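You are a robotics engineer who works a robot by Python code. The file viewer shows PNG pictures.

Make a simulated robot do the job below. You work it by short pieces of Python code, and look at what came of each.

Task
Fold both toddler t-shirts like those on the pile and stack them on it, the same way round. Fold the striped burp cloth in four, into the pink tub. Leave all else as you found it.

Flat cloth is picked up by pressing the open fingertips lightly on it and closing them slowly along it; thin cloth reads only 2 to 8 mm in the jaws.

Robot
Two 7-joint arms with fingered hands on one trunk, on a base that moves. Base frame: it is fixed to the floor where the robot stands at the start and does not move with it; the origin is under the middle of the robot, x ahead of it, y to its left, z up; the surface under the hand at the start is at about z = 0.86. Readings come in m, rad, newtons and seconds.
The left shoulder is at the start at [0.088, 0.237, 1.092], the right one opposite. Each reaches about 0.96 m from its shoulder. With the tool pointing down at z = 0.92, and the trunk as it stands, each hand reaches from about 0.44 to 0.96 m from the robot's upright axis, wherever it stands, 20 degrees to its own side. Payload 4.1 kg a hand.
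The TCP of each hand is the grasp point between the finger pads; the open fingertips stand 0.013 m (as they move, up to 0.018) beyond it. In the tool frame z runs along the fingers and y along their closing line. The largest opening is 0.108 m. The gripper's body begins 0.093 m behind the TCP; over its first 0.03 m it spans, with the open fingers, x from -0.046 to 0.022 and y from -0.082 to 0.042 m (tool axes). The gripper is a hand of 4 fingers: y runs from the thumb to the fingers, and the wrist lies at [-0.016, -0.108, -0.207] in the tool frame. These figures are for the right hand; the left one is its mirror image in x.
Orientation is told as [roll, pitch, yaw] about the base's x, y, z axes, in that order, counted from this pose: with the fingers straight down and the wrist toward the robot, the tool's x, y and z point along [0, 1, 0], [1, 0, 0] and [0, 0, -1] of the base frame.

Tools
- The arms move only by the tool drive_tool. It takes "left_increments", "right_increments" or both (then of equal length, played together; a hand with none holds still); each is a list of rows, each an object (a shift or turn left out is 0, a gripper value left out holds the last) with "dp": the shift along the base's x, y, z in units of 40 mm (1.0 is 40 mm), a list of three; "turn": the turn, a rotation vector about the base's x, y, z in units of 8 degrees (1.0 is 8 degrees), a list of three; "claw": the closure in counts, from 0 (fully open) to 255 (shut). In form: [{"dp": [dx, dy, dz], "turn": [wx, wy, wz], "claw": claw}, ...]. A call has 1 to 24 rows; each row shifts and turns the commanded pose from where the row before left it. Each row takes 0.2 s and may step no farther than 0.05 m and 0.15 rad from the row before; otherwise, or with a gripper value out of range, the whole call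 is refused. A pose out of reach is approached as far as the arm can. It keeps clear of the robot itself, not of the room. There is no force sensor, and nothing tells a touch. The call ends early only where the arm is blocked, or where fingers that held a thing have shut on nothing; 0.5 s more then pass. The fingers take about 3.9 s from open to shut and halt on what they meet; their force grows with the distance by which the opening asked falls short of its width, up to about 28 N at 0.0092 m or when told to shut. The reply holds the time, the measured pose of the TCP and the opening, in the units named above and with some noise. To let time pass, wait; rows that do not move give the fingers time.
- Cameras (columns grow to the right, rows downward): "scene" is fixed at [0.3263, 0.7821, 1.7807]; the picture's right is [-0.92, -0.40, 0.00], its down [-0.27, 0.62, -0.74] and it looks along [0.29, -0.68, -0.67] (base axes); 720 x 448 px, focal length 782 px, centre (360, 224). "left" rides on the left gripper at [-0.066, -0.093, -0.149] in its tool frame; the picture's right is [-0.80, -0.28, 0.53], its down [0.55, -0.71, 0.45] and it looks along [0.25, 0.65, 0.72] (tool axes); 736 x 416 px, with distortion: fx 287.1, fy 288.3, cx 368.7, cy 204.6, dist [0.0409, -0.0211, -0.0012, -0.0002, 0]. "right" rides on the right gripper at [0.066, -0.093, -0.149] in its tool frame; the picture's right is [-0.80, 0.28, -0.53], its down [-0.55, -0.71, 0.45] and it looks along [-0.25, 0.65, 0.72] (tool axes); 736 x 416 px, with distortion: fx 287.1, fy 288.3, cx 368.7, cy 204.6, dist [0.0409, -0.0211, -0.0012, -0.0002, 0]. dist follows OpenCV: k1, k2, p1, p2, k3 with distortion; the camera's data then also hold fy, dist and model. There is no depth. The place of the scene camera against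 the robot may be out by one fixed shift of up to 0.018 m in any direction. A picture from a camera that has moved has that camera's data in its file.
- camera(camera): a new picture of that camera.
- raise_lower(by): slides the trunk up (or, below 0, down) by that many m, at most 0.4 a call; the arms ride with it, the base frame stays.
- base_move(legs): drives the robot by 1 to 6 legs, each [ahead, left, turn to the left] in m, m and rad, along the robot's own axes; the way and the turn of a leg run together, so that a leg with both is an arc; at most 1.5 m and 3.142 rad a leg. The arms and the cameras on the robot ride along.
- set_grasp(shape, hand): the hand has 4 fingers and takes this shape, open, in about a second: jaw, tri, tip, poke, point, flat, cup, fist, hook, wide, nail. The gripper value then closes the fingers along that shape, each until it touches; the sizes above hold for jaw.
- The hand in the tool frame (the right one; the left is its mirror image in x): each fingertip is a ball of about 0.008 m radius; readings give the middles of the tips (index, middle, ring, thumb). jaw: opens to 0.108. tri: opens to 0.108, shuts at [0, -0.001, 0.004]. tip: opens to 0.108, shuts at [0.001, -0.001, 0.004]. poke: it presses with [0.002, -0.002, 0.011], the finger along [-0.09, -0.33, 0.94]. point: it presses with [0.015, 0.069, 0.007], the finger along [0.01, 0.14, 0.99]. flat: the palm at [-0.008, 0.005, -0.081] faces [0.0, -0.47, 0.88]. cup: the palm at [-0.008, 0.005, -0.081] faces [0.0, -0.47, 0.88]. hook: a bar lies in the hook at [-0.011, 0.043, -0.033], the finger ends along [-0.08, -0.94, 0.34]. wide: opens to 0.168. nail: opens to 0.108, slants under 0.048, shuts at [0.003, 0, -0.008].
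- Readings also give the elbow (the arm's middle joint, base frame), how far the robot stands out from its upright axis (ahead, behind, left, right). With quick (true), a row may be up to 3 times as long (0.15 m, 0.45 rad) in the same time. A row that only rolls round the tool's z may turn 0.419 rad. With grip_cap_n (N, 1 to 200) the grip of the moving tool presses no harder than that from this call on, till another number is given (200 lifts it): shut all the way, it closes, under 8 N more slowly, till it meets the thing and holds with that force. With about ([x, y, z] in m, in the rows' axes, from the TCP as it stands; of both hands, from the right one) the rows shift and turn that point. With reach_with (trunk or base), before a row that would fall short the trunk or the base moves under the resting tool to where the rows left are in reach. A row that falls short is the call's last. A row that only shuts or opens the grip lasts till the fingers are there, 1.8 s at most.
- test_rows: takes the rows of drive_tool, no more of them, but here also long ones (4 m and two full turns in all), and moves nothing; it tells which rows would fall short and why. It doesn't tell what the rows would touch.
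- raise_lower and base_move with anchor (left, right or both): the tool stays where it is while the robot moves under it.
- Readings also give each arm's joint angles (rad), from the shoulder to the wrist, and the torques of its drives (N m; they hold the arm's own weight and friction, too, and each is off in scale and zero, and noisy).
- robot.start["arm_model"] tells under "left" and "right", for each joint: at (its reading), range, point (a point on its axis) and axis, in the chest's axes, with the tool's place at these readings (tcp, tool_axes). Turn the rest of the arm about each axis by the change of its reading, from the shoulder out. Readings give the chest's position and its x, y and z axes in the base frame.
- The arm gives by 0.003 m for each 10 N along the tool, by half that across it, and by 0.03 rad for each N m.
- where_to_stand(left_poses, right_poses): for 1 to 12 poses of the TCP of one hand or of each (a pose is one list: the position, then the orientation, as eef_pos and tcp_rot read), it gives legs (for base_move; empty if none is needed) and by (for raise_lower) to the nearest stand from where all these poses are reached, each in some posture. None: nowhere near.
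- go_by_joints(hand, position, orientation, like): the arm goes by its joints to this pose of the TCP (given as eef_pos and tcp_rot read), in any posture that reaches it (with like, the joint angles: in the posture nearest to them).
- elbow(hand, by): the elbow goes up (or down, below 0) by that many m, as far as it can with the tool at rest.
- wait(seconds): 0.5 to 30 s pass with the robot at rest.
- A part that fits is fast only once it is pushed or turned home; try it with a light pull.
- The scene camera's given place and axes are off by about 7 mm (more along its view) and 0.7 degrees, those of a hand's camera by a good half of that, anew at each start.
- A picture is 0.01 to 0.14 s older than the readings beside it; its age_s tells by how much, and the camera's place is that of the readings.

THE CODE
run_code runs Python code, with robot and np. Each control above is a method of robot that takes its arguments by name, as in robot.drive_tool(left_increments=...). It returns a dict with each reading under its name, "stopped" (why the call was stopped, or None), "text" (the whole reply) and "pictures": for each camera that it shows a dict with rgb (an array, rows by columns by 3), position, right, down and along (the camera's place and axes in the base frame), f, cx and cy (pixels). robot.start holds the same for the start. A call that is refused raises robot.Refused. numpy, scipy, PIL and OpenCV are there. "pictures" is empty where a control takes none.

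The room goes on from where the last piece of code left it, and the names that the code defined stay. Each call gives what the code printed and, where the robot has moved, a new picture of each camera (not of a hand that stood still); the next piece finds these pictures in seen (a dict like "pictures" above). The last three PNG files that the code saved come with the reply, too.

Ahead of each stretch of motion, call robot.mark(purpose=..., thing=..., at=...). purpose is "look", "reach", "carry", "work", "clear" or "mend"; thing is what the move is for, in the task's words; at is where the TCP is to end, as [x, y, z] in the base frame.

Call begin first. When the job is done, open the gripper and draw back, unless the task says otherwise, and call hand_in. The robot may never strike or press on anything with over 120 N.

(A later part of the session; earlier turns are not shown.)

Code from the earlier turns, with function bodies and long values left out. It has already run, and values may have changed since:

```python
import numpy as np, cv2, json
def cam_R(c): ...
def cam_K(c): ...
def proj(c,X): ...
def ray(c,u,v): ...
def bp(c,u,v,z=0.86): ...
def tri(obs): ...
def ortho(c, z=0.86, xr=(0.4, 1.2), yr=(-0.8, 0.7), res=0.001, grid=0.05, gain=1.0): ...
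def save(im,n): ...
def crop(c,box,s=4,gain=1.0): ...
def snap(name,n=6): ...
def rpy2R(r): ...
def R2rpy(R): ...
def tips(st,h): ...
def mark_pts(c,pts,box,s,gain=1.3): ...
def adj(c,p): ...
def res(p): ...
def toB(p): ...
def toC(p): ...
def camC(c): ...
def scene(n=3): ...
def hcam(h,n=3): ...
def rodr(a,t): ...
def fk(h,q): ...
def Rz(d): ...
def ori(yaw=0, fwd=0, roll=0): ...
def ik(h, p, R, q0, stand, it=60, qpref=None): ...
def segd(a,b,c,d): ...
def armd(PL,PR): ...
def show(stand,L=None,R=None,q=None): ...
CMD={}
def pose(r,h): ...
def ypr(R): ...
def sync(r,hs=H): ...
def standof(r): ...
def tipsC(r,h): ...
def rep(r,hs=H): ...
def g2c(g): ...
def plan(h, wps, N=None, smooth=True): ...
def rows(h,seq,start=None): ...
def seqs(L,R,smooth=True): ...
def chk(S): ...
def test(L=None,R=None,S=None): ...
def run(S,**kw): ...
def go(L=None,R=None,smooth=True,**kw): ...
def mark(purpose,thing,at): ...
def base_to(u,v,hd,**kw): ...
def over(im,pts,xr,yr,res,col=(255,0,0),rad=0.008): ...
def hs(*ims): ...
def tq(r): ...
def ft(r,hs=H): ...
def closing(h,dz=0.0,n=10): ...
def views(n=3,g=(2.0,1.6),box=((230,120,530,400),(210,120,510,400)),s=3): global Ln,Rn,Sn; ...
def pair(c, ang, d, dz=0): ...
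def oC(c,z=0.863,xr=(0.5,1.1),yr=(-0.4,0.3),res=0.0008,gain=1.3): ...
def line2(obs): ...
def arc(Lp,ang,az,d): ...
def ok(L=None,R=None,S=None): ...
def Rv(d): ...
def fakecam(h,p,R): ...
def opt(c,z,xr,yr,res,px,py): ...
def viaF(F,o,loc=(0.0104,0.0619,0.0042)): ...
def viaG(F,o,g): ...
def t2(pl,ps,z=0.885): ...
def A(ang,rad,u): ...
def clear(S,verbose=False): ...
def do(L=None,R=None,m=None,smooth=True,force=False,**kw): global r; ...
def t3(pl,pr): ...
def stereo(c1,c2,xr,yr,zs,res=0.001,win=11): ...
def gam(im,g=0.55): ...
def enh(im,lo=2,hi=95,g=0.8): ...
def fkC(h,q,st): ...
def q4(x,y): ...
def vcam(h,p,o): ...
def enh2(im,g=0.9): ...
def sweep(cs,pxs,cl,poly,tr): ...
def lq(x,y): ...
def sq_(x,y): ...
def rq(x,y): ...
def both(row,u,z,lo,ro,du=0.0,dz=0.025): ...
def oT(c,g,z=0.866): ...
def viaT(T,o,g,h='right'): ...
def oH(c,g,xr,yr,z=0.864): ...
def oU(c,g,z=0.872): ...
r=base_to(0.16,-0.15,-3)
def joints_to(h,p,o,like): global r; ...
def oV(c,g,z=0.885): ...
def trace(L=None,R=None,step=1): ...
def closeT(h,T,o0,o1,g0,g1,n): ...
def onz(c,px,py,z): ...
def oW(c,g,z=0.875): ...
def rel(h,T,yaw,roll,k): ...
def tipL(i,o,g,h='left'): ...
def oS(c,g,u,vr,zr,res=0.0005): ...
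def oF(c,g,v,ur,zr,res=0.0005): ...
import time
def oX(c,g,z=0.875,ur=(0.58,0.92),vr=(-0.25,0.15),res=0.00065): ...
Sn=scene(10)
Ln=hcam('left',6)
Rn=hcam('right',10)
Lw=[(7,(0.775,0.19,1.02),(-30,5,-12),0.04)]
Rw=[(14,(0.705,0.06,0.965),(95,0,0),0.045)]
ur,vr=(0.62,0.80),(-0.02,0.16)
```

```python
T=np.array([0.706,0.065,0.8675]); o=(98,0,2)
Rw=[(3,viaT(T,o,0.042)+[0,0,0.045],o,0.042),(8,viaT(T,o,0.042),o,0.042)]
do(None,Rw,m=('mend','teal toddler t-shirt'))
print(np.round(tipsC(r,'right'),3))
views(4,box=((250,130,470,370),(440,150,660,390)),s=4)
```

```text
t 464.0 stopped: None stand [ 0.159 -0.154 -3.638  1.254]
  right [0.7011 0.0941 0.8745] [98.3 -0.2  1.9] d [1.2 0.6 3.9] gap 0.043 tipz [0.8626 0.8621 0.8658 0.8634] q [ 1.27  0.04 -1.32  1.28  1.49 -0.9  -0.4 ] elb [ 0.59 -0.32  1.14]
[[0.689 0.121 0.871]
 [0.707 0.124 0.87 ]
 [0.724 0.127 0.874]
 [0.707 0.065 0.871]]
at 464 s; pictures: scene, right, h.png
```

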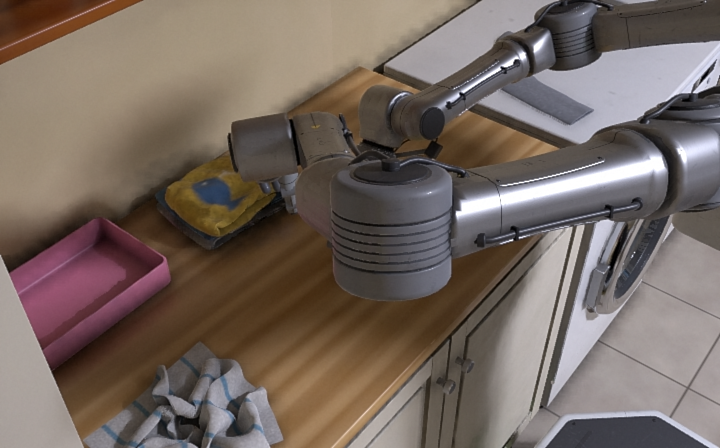

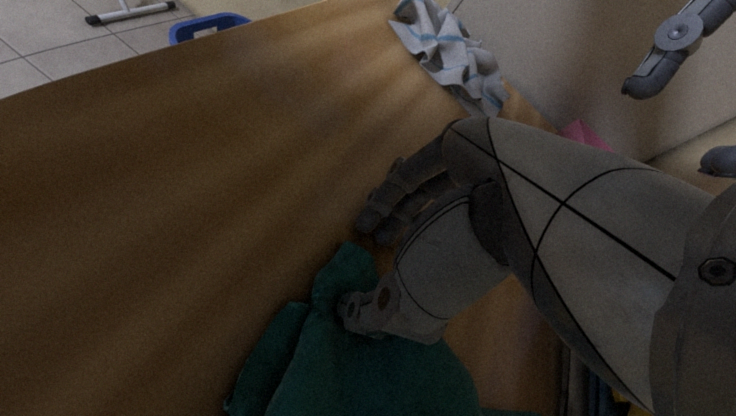

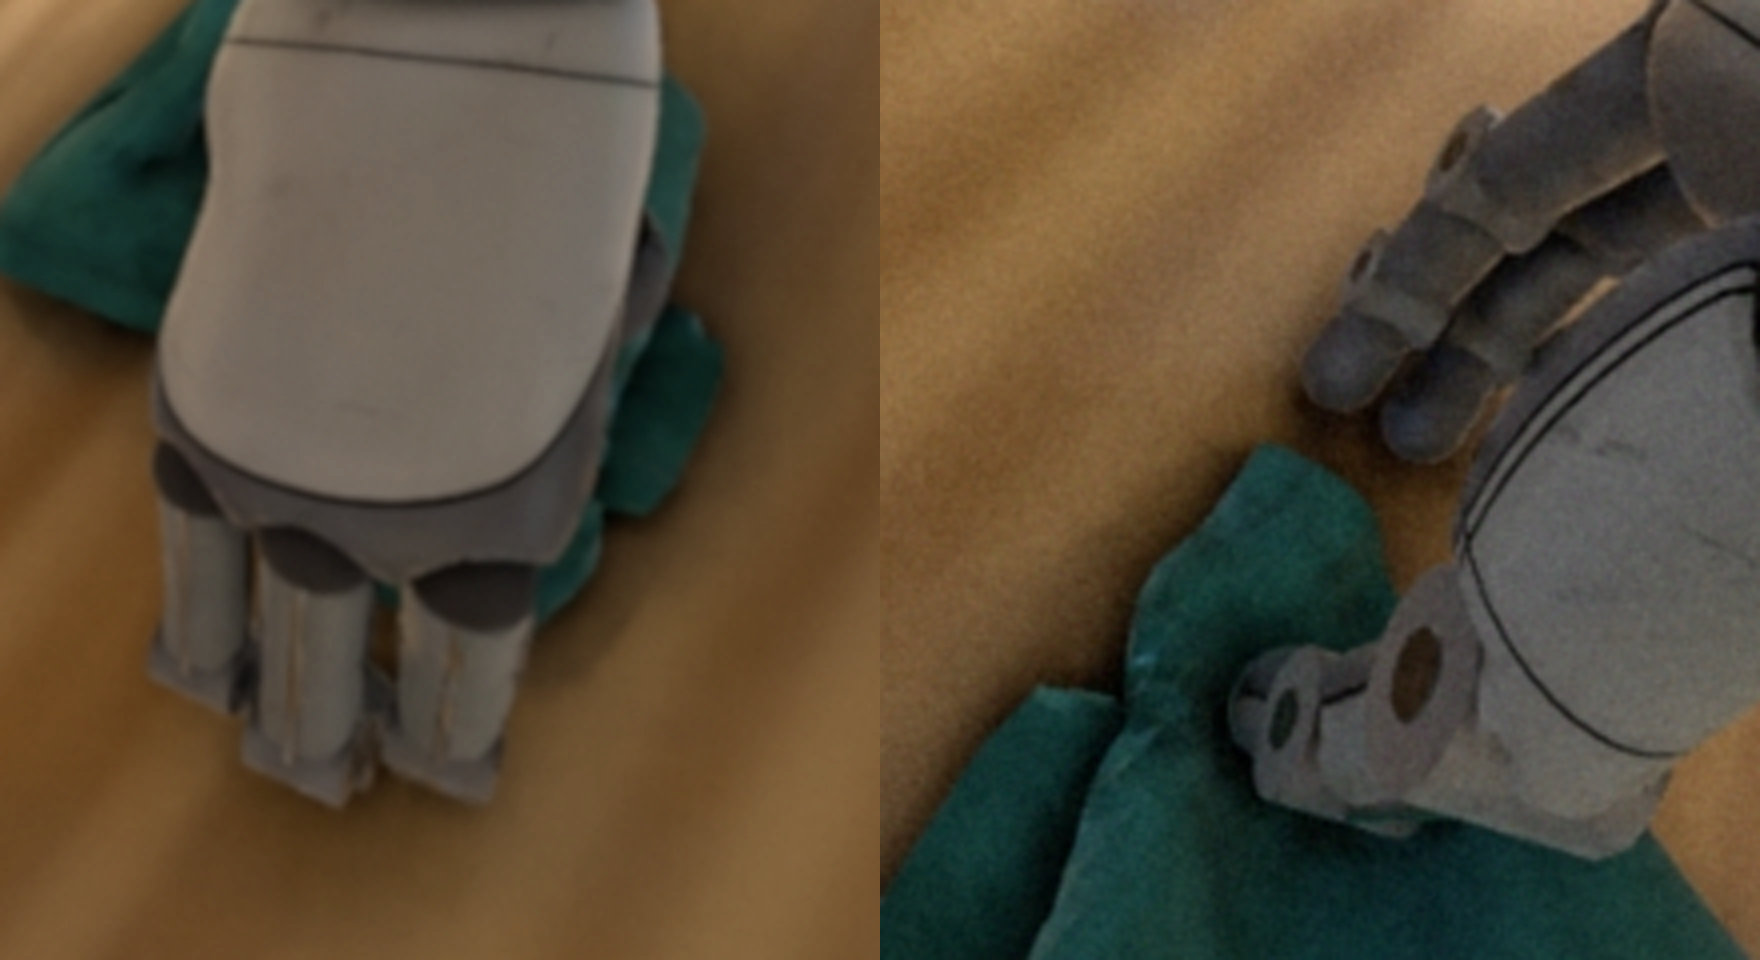

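```python
T[2]=0.869
Rw=closeT('right',T,o,o,0.042,0.012,7)+[(9,viaT(T,o,0.008),None,0.0),(12,None,None,0.0)]
do(None,Rw,m=('mend','teal toddler t-shirt'),smooth=False)
p=CMD['right'][0].copy()
do(None,[(5,p+[0,-0.012,0.055],(92,0,6),None)],m=('mend','teal toddler t-shirt'))
print(r['right_fingertips'])
views(4,box=((250,150,470,390),(440,130,660,370)),s=4)
```

```text
t 467.3 stopped: None stand [ 0.159 -0.154 -3.638  1.254]
  right [0.7063 0.0774 0.8728] [98.3  0.2  2. ] d [1.5 0.4 0.8] gap 0.0046 tipz [0.8609 0.8628 0.863  0.8647] q [ 1.25  0.08 -1.31  1.32  1.49 -0.9  -0.42] elb [ 0.59 -0.34  1.13]
t 469.5 stopped: None stand [ 0.159 -0.154 -3.638  1.255]
  right [0.7053 0.064  0.9273] [92.5  0.3  6. ] d [ 0.4 -1.   0.3] gap 0.0012 tipz [0.9156 0.9153 0.9153 0.9197] q [ 1.31  0.16 -1.27  1.44  1.51 -0.94 -0.22] elb [ 0.6  -0.36  1.16]
[[0.0113, 0.0104, 0.005], [-0.0094, 0.0067, 0.0031], [-0.0278, 0.0029, 0.0011], [0.0028, -0.0006, -0.0001]]
at 470 s; pictures: scene, right, h.png
```

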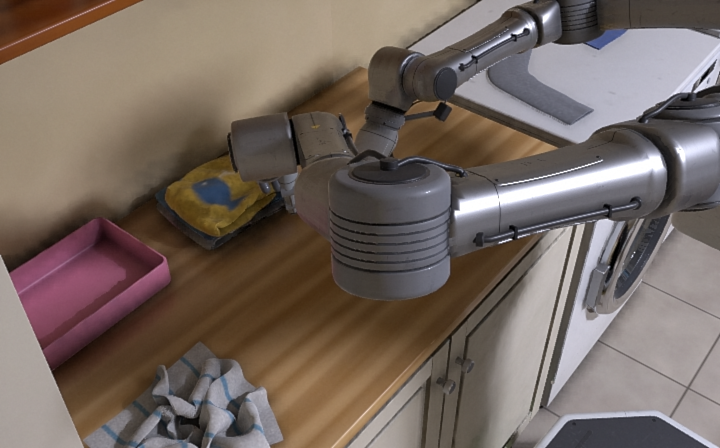

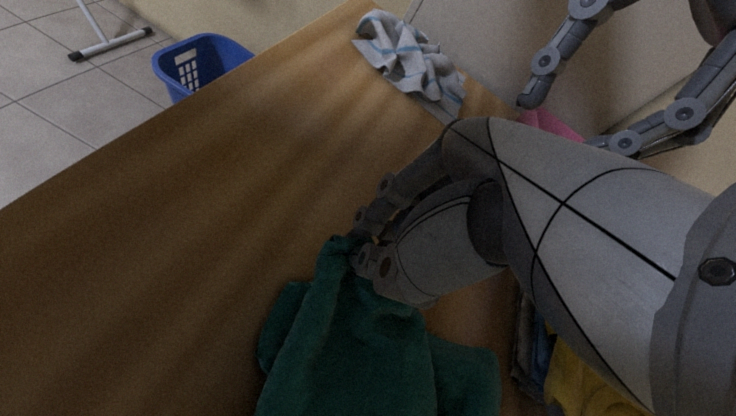

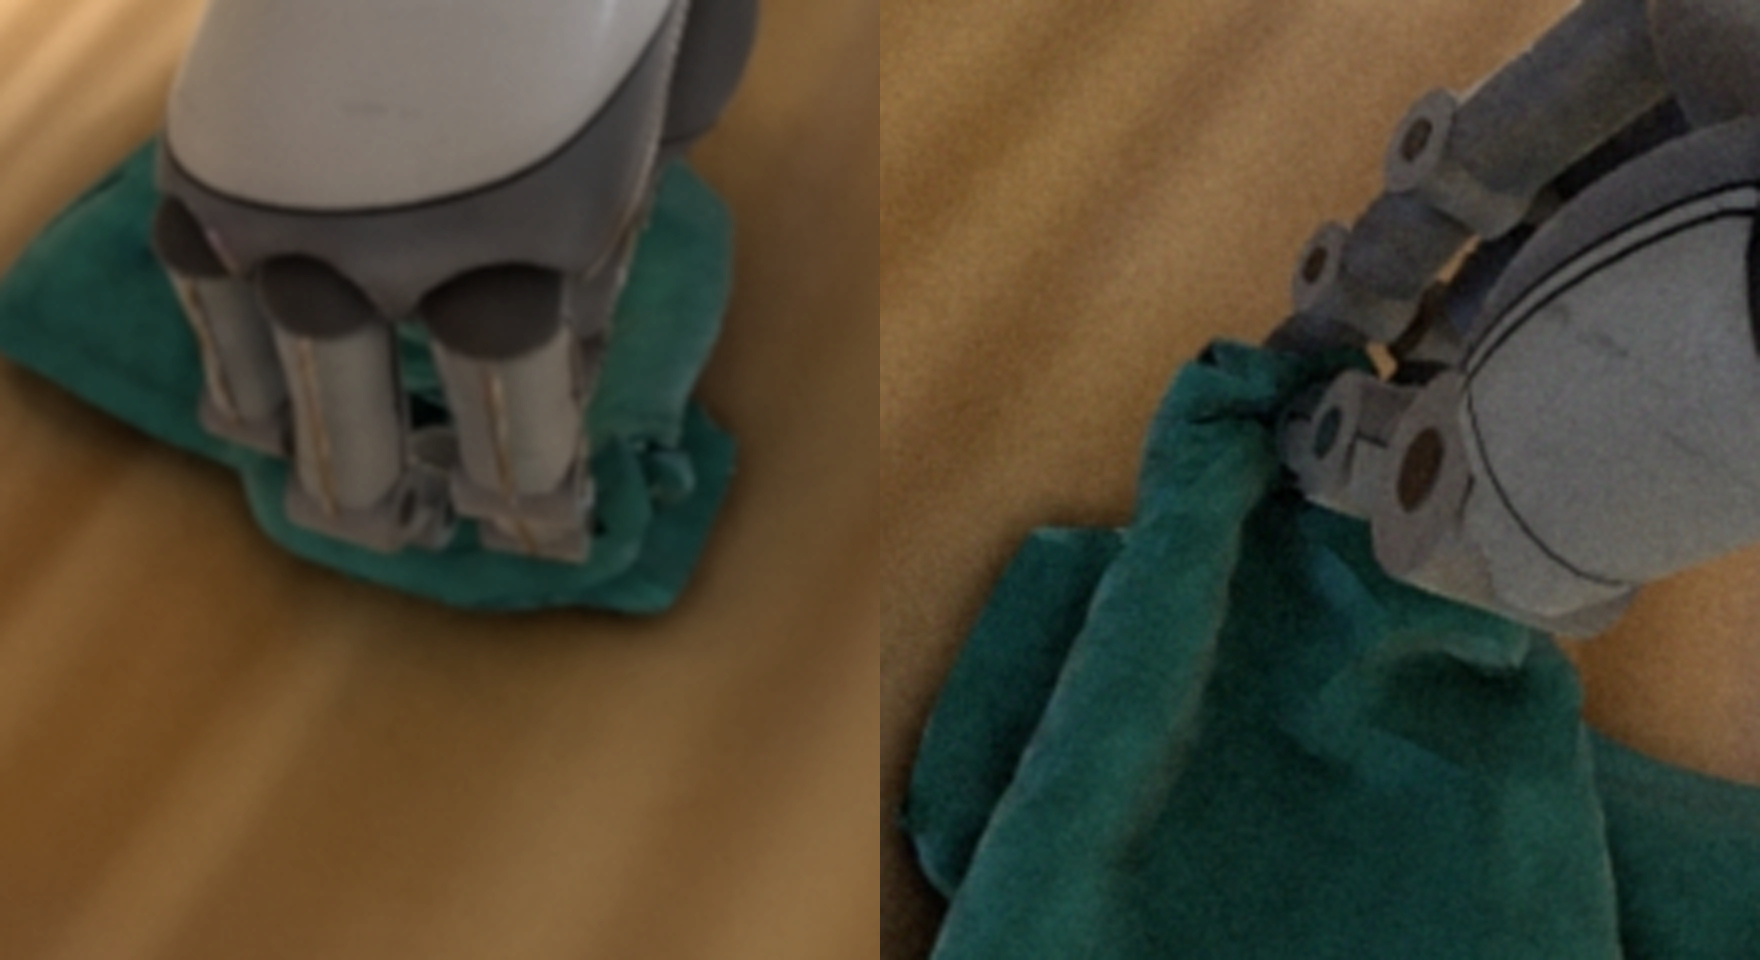

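```python
Rw=[(5,(0.708,0.0,1.0),(80,0,12),None),(10,(0.712,-0.10,1.03),(55,0,24),None),(15,(0.715,-0.20,1.01),(28,0,36),None),(19,(0.715,-0.255,0.975),(12,0,42),None)]
Lw=[(7,None,None,None),(19,(0.76,0.10,1.0),(-20,0,-12),0.04)]
trace(Lw,Rw,3)
do(Lw,Rw,m=('mend','teal toddler t-shirt'))
views(5)
ur,vr=(0.60,0.92),(-0.30,0.16)
save(hs(oX(Ln,1.6,0.875,ur,vr,0.0005),oX(Rn,2.0,0.875,ur,vr,0.0005)),'s.png')
save(hs(enh2(crop(Ln,(360,60,640,380),3,1.5)),enh2(crop(Rn,(100,60,440,380),3,2.0))),'h.png')
```

```text
0  l [ 1.18  1.62 -1.45  2.01  1.73 -0.44  0.15] el [0.4  0.43 1.33] e 0.000 r [ 1.32  0.17 -1.25  1.42  1.53 -0.96 -0.19] el [ 0.6  -0.36  1.17] e 0.000 0.17
3  l [ 1.14  1.62 -1.4   2.01  1.72 -0.46  0.16] el [0.4  0.43 1.33] e 0.000 r [ 1.33  0.3  -1.2   1.57  1.54 -0.99 -0.  ] el [ 0.61 -0.41  1.19] e 0.000 0.19
6  l [ 1.11  1.61 -1.36  2.01  1.72 -0.47  0.16] el [0.4  0.43 1.33] e 0.000 r [ 1.29  0.46 -1.16  1.74  1.5  -0.97  0.25] el [ 0.6  -0.48  1.19] e 0.000 0.24
9  l [ 1.08  1.61 -1.34  2.04  1.58 -0.48  0.33] el [0.4  0.43 1.32] e 0.000 r [ 1.2   0.64 -1.11  1.89  1.45 -0.93  0.53] el [ 0.57 -0.55  1.19] e 0.000 0.29
12  l [ 1.05  1.58 -1.31  2.09  1.39 -0.51  0.55] el [0.4  0.43 1.31] e 0.000 r [ 1.05  0.81 -1.06  2.04  1.29 -0.84  0.81] el [ 0.52 -0.62  1.16] e 0.000 0.33
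15  l [ 1.    1.53 -1.27  2.14  1.19 -0.57  0.78] el [0.42 0.42 1.3 ] e 0.000 r [ 0.86  0.92 -1.    2.13  1.09 -0.78  1.07] el [ 0.47 -0.66  1.13] e 0.000 0.35
18  l [ 0.96  1.46 -1.23  2.18  1.03 -0.68  0.97] el [0.43 0.42 1.28] e 0.000 r [ 0.66  0.95 -0.92  2.16  0.86 -0.73  1.27] el [ 0.42 -0.68  1.09] e 0.000 0.36
every row is in reach
t 474.0 stopped: None stand [ 0.159 -0.154 -3.638  1.253]
  left [0.7613 0.0999 1.0008] [-20.3   0.2 -12.1] d [ 1.3 -0.1  0.8] gap 0.0376 tipz [0.9908 0.986  0.9872 0.9897] q [ 1.14  1.5  -1.46  2.21  0.97 -0.6   1.07] elb [0.44 0.42 1.3 ]
  right [ 0.7159 -0.2565  0.9755] [12.   0.1 41.7] d [ 0.9 -1.5  0.5] gap 0.0008 tipz [0.9701 0.9588 0.9482 0.9688] q [ 0.65  0.98 -0.92  2.2   0.84 -0.73  1.29] elb [ 0.42 -0.69  1.1 ]
at 474 s; pictures: scene, right, left, s.png, h.png
```

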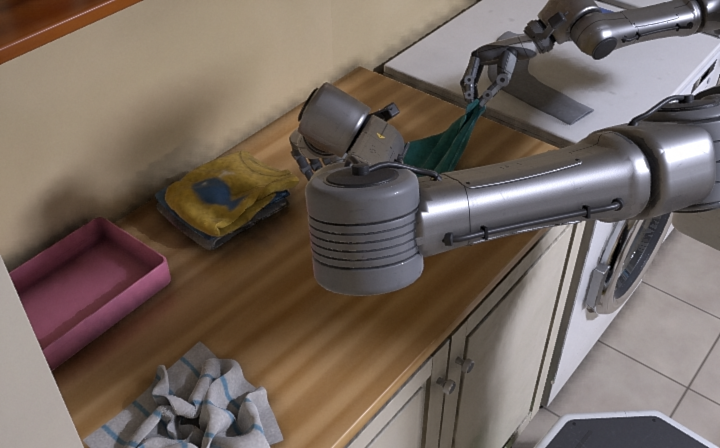

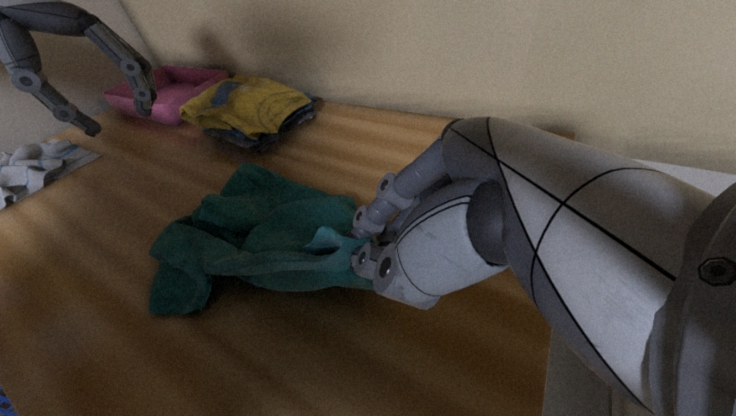

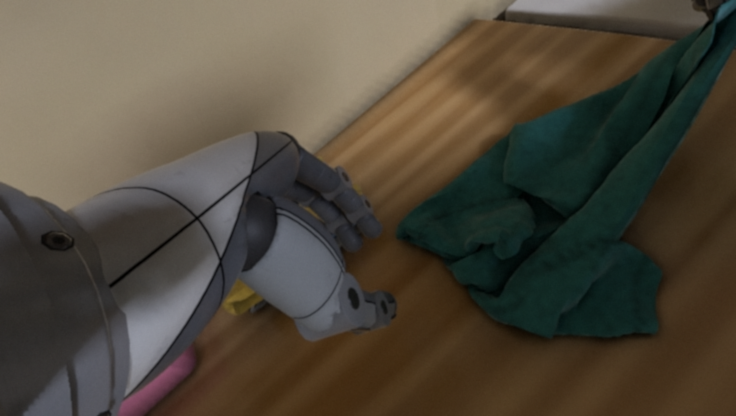

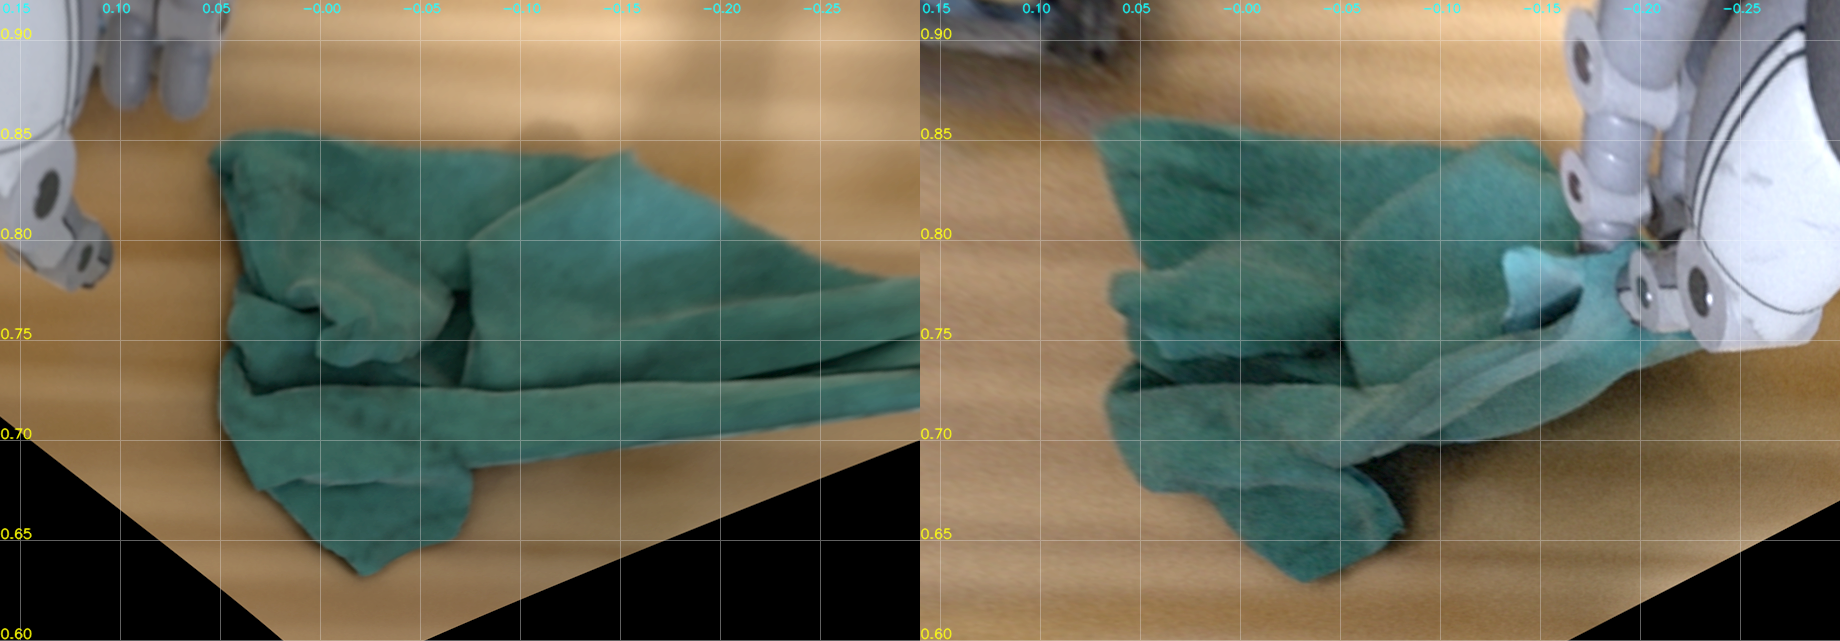

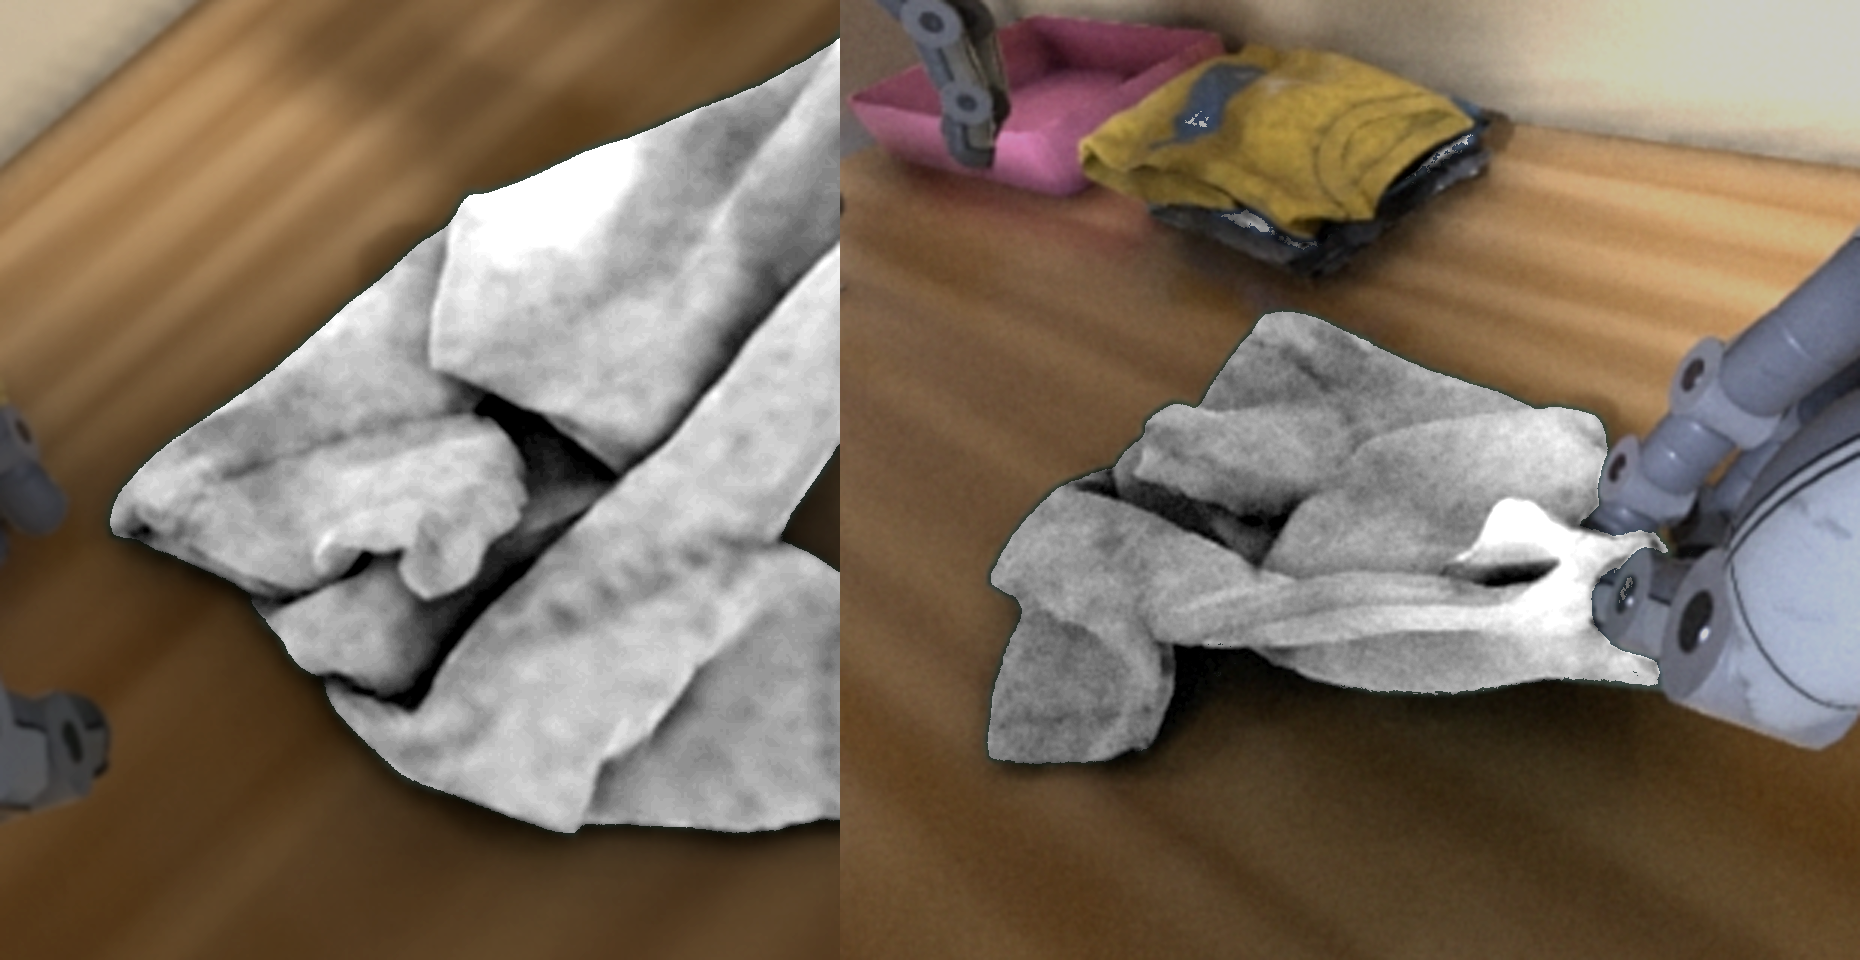

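```python
mark('mend','teal toddler t-shirt',CMD['right'][0])
r=base_to(0.03,-0.14,-2,anchor='both')
E=np.array([0.672,0.022]); nrm=np.array([0.65,-0.76])
o=(-50,2,-6); pL=np.r_[E+0.014*nrm,0.93]
do([(9,pL,o,0.04)],None,m=('mend','teal toddler t-shirt'))
views(6)
ur,vr=(0.60,0.78),(-0.09,0.09)
save(hs(oX(Ln,1.6,0.868,ur,vr,0.0003),oX(Rn,2.0,0.868,ur,vr,0.0003),oX(Sn,1.6,0.868,ur,vr,0.0003)),'s.png')
save(hs(enh2(crop(Ln,(340,150,560,380),4,1.5)),enh2(crop(Rn,(120,170,280,330),5.75,2.0))),'h.png')
```

```text
t 477.8 stopped: None stand [ 0.035 -0.139 -1.633  1.256]
  left [0.7638 0.0998 1.0004] [-20.2  -0.  -12.2] d [0. 0. 0.] gap 0.0376 tipz [0.9903 0.9855 0.9866 0.9894] q [ 1.3   1.19 -1.48  1.76  1.32 -0.61  0.74] elb [0.4  0.37 1.29]
  right [ 0.7185 -0.2568  0.975 ] [12.2  0.1 41.8] d [0. 0. 0.] gap 0.0008 tipz [0.9696 0.9582 0.9476 0.9683] q [ 0.87  0.93 -0.98  1.8   1.22 -0.62  0.98] elb [ 0.37 -0.64  1.14]
t 480.1 stopped: None stand [ 0.035 -0.139 -1.633  1.256]
  left [0.6807 0.0118 0.9305] [-50.    1.8  -6.2] d [-0.4  0.5  0.5] gap 0.0376 tipz [0.9202 0.9174 0.9205 0.9189] q [ 1.23  1.11 -1.53  1.92  1.27 -0.51  0.38] elb [0.41 0.36 1.25]
at 480 s; pictures: scene, left, s.png, h.png
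```

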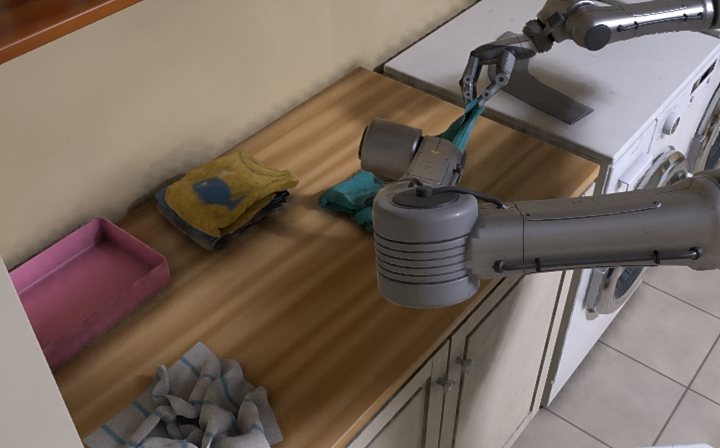

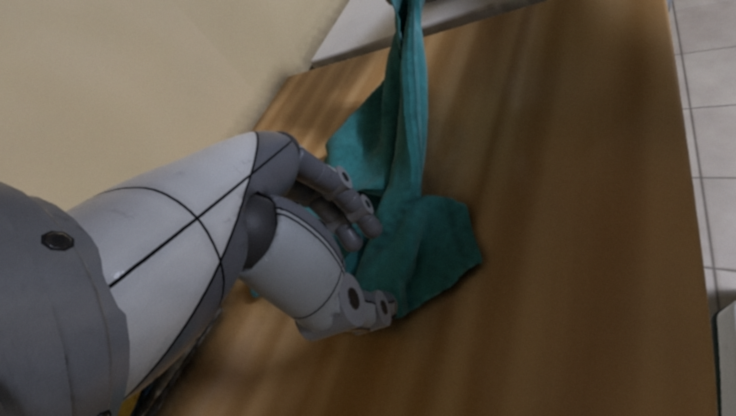

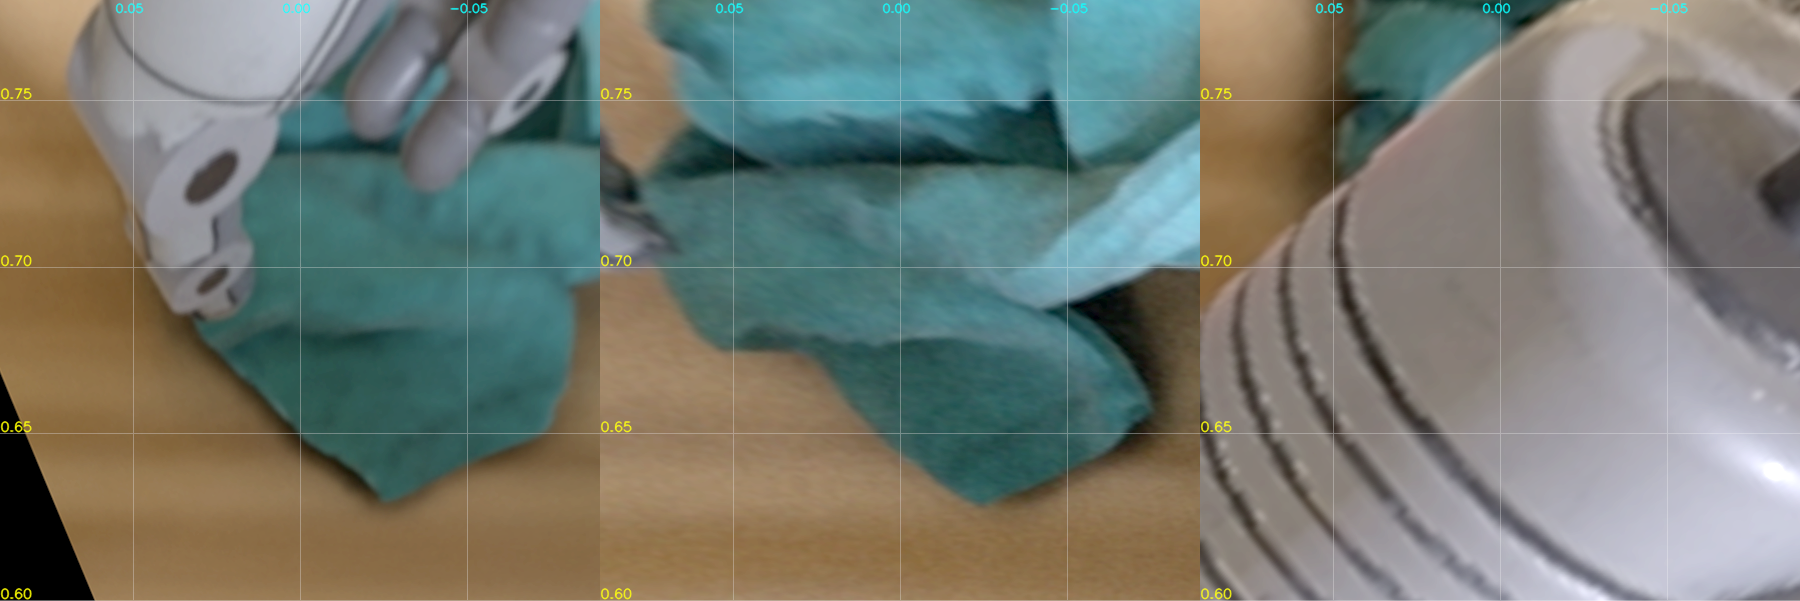

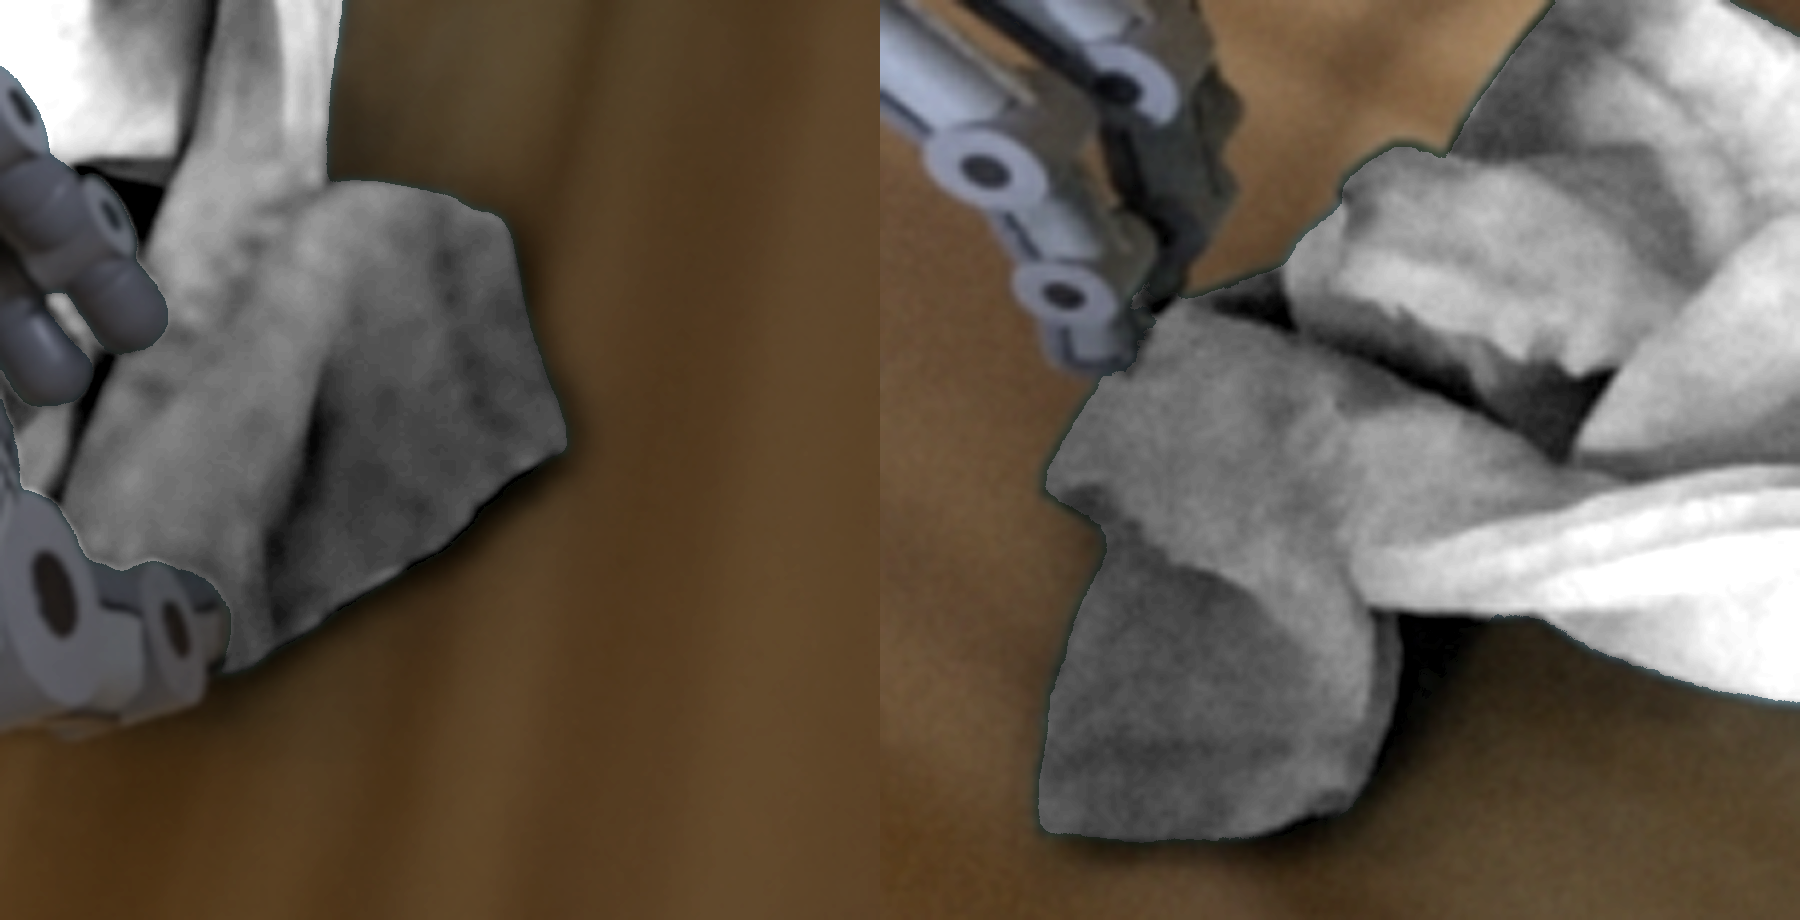

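```python
E=np.array([0.665,0.013]); o=(-50,3,-5); pL=np.r_[E+0.027*nrm,0.8722]
Lw=[(2,pL+[0,0,0.03],o,0.034),(6,pL,o,0.034),(7,pL,o,0.034)]
do(Lw,None,m=('mend','teal toddler t-shirt'))
Lw=[(6,pL+[0,0,-0.0005],o,0.012),(8,None,None,0.0),(11,None,None,0.0),(16,pL+[0.005,0,0.06],(-42,3,-10),0.0)]
do(Lw,None,m=('mend','teal toddler t-shirt'),smooth=False)
print(r['left_fingertips'])
views(4,box=((110,110,350,350),(300,130,540,370)),s=3.75)
```

```text
t 482.1 stopped: None stand [ 0.035 -0.139 -1.633  1.256]
  left [ 0.6826 -0.0078  0.875 ] [-50.    2.9  -5.1] d [ 0.  -0.3  2.8] gap 0.0337 tipz [0.8654 0.8634 0.8661 0.8628] q [ 1.12  1.01 -1.54  1.84  1.06 -0.46  0.48] elb [0.42 0.34 1.21]
t 486.1 stopped: None stand [ 0.035 -0.139 -1.633  1.256]
  left [ 0.6876 -0.0074  0.933 ] [-42.    2.9 -10.1] d [0.1 0.1 0.8] gap 0.0058 tipz [0.9218 0.9211 0.9213 0.9245] q [ 1.17  1.08 -1.46  1.91  1.13 -0.53  0.62] elb [0.41 0.36 1.23]
[[-0.002, 0.0138, 0.0043], [0.011, 0.0092, 0.0025], [0.0259, 0.0062, -0.0005], [-0.0022, -0.0019, 0.0008]]
at 486 s; pictures: scene, left, h.png
```

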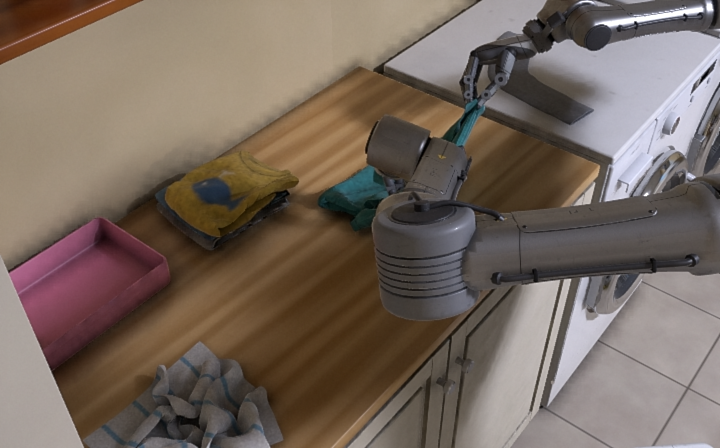

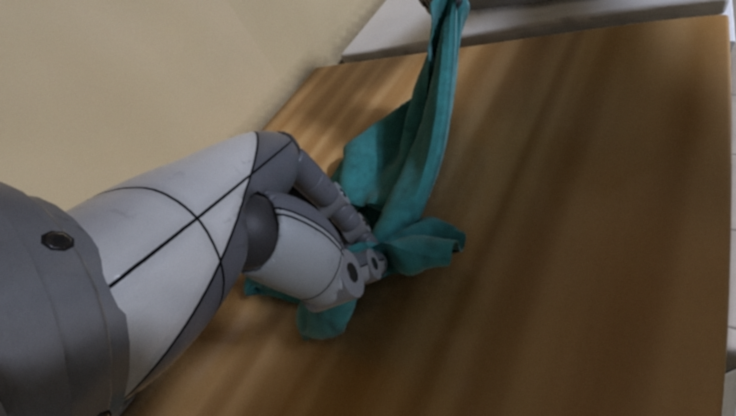

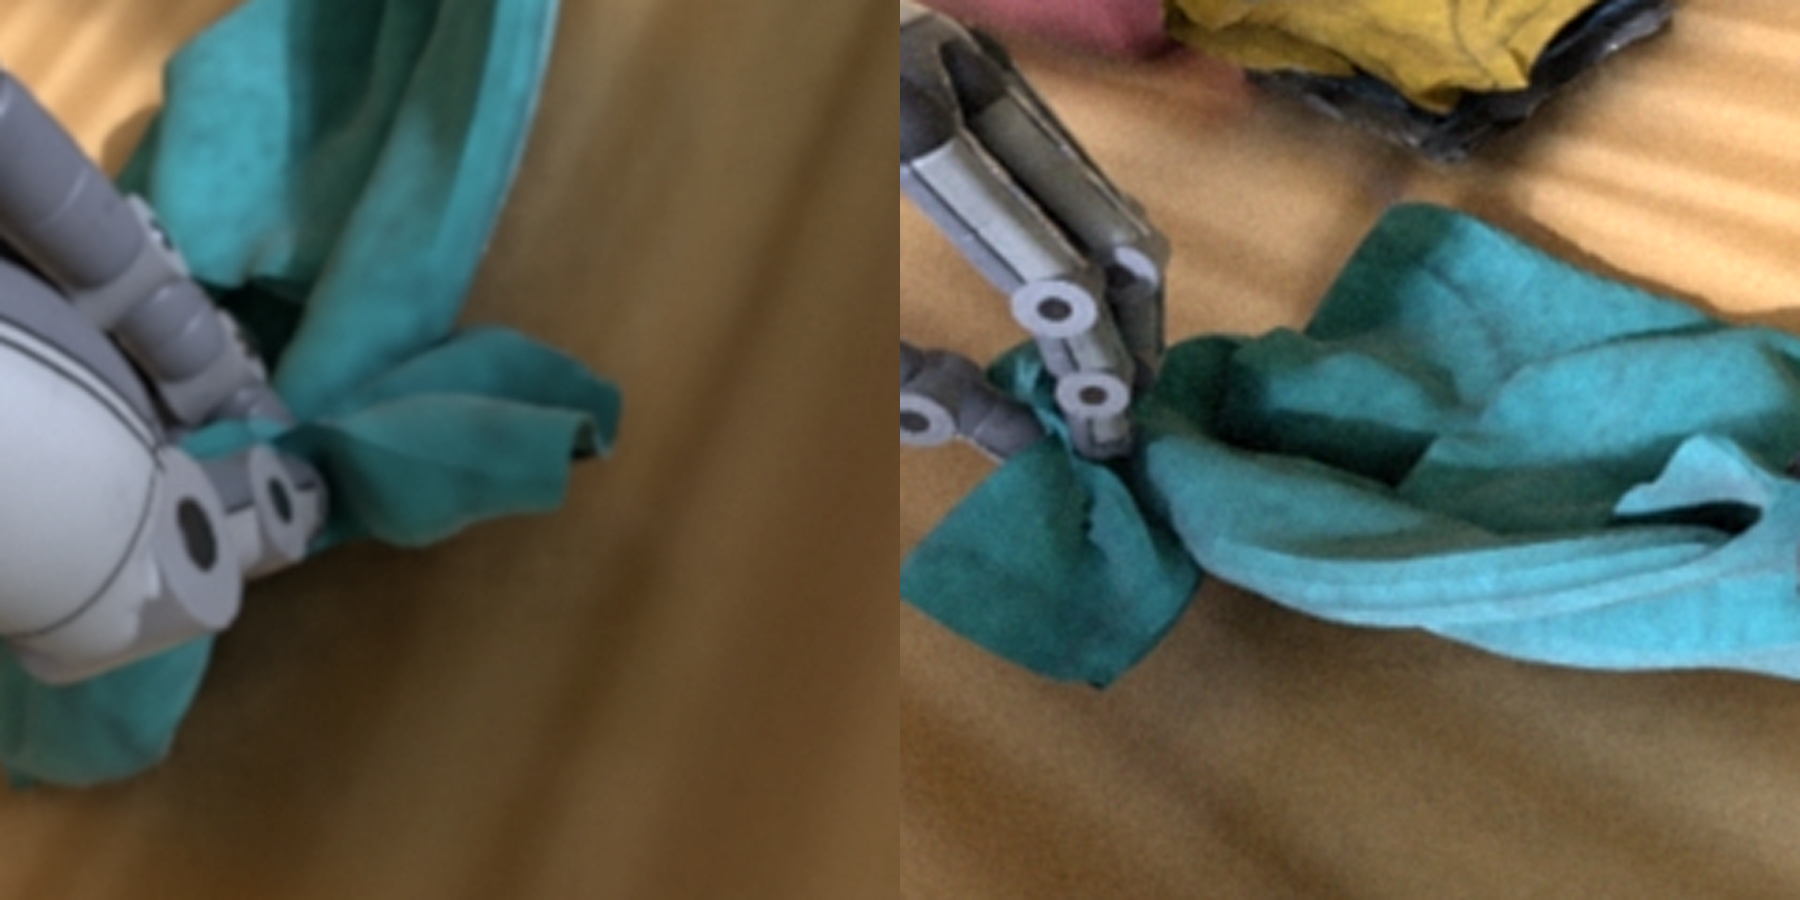

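```python
Lw=[(7,(0.735,0.008,1.08),(-22,8,-30),None),(16,(0.80,0.025,1.305),(-5,18,-48),None)]
Rw=[(7,(0.745,-0.252,1.06),(8,8,46),None),(16,(0.80,-0.245,1.26),(3,18,52),None)]
trace(Lw,Rw,4)
do(Lw,Rw,m=('mend','teal toddler t-shirt'))
time.sleep(1.5)
views(4)
vr,zr=(-0.36,0.16),(0.84,1.36)
save(hs(oS(Ln,1.5,0.80,vr,zr,0.0008),oS(Rn,1.8,0.80,vr,zr,0.0008),oS(Sn,1.8,0.80,vr,zr,0.0008)),'h.png')
```

```text
0  l [ 1.18  1.08 -1.44  1.88  1.22 -0.51  0.6 ] el [0.41 0.35 1.24] e 0.000 r [ 0.88  0.91 -0.97  1.78  1.23 -0.61  0.97] el [ 0.37 -0.63  1.14] e 0.000 0.25
4  l [ 1.2   1.16 -1.3   1.87  1.42 -0.51  0.68] el [0.39 0.37 1.26] e 0.000 r [ 0.88  0.91 -0.91  1.81  1.16 -0.59  1.04] el [ 0.37 -0.63  1.14] e 0.000 0.26
8  l [ 1.22  1.21 -1.17  1.84  1.53 -0.52  0.78] el [0.38 0.38 1.28] e 0.000 r [ 0.91  0.92 -0.84  1.82  1.12 -0.6   1.1 ] el [ 0.38 -0.63  1.15] e 0.000 0.26
12  l [ 1.26  1.23 -1.04  1.79  1.57 -0.52  0.88] el [0.38 0.38 1.3 ] e 0.000 r [ 1.01  0.91 -0.77  1.79  1.14 -0.63  1.14] el [ 0.39 -0.63  1.18] e 0.000 0.27
15  l [ 1.31  1.22 -0.96  1.72  1.57 -0.54  0.97] el [0.39 0.37 1.31] e 0.000 r [ 1.12  0.9  -0.73  1.73  1.19 -0.66  1.14] el [ 0.41 -0.61  1.21] e 0.000 0.27
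every row is in reach
t 490.8 stopped: None stand [ 0.035 -0.139 -1.633  1.257]
  left [0.8005 0.0257 1.305 ] [ -4.8  18.3 -48. ] d [0.5 0.7 0. ] gap 0.0052 tipz [1.2991 1.2905 1.281  1.2979] q [ 1.44  1.28 -1.16  1.77  1.59 -0.42  1.03] elb [0.38 0.38 1.35]
  right [ 0.7998 -0.2443  1.2599] [ 3.  18.  52.2] d [-0.2  0.7 -0.1] gap 0.0 tipz [1.2603 1.2449 1.2321 1.2531] q [ 1.12  0.94 -0.75  1.77  1.17 -0.64  1.19] elb [ 0.41 -0.62  1.22]
at 493 s; pictures: scene, right, left, h.png
```

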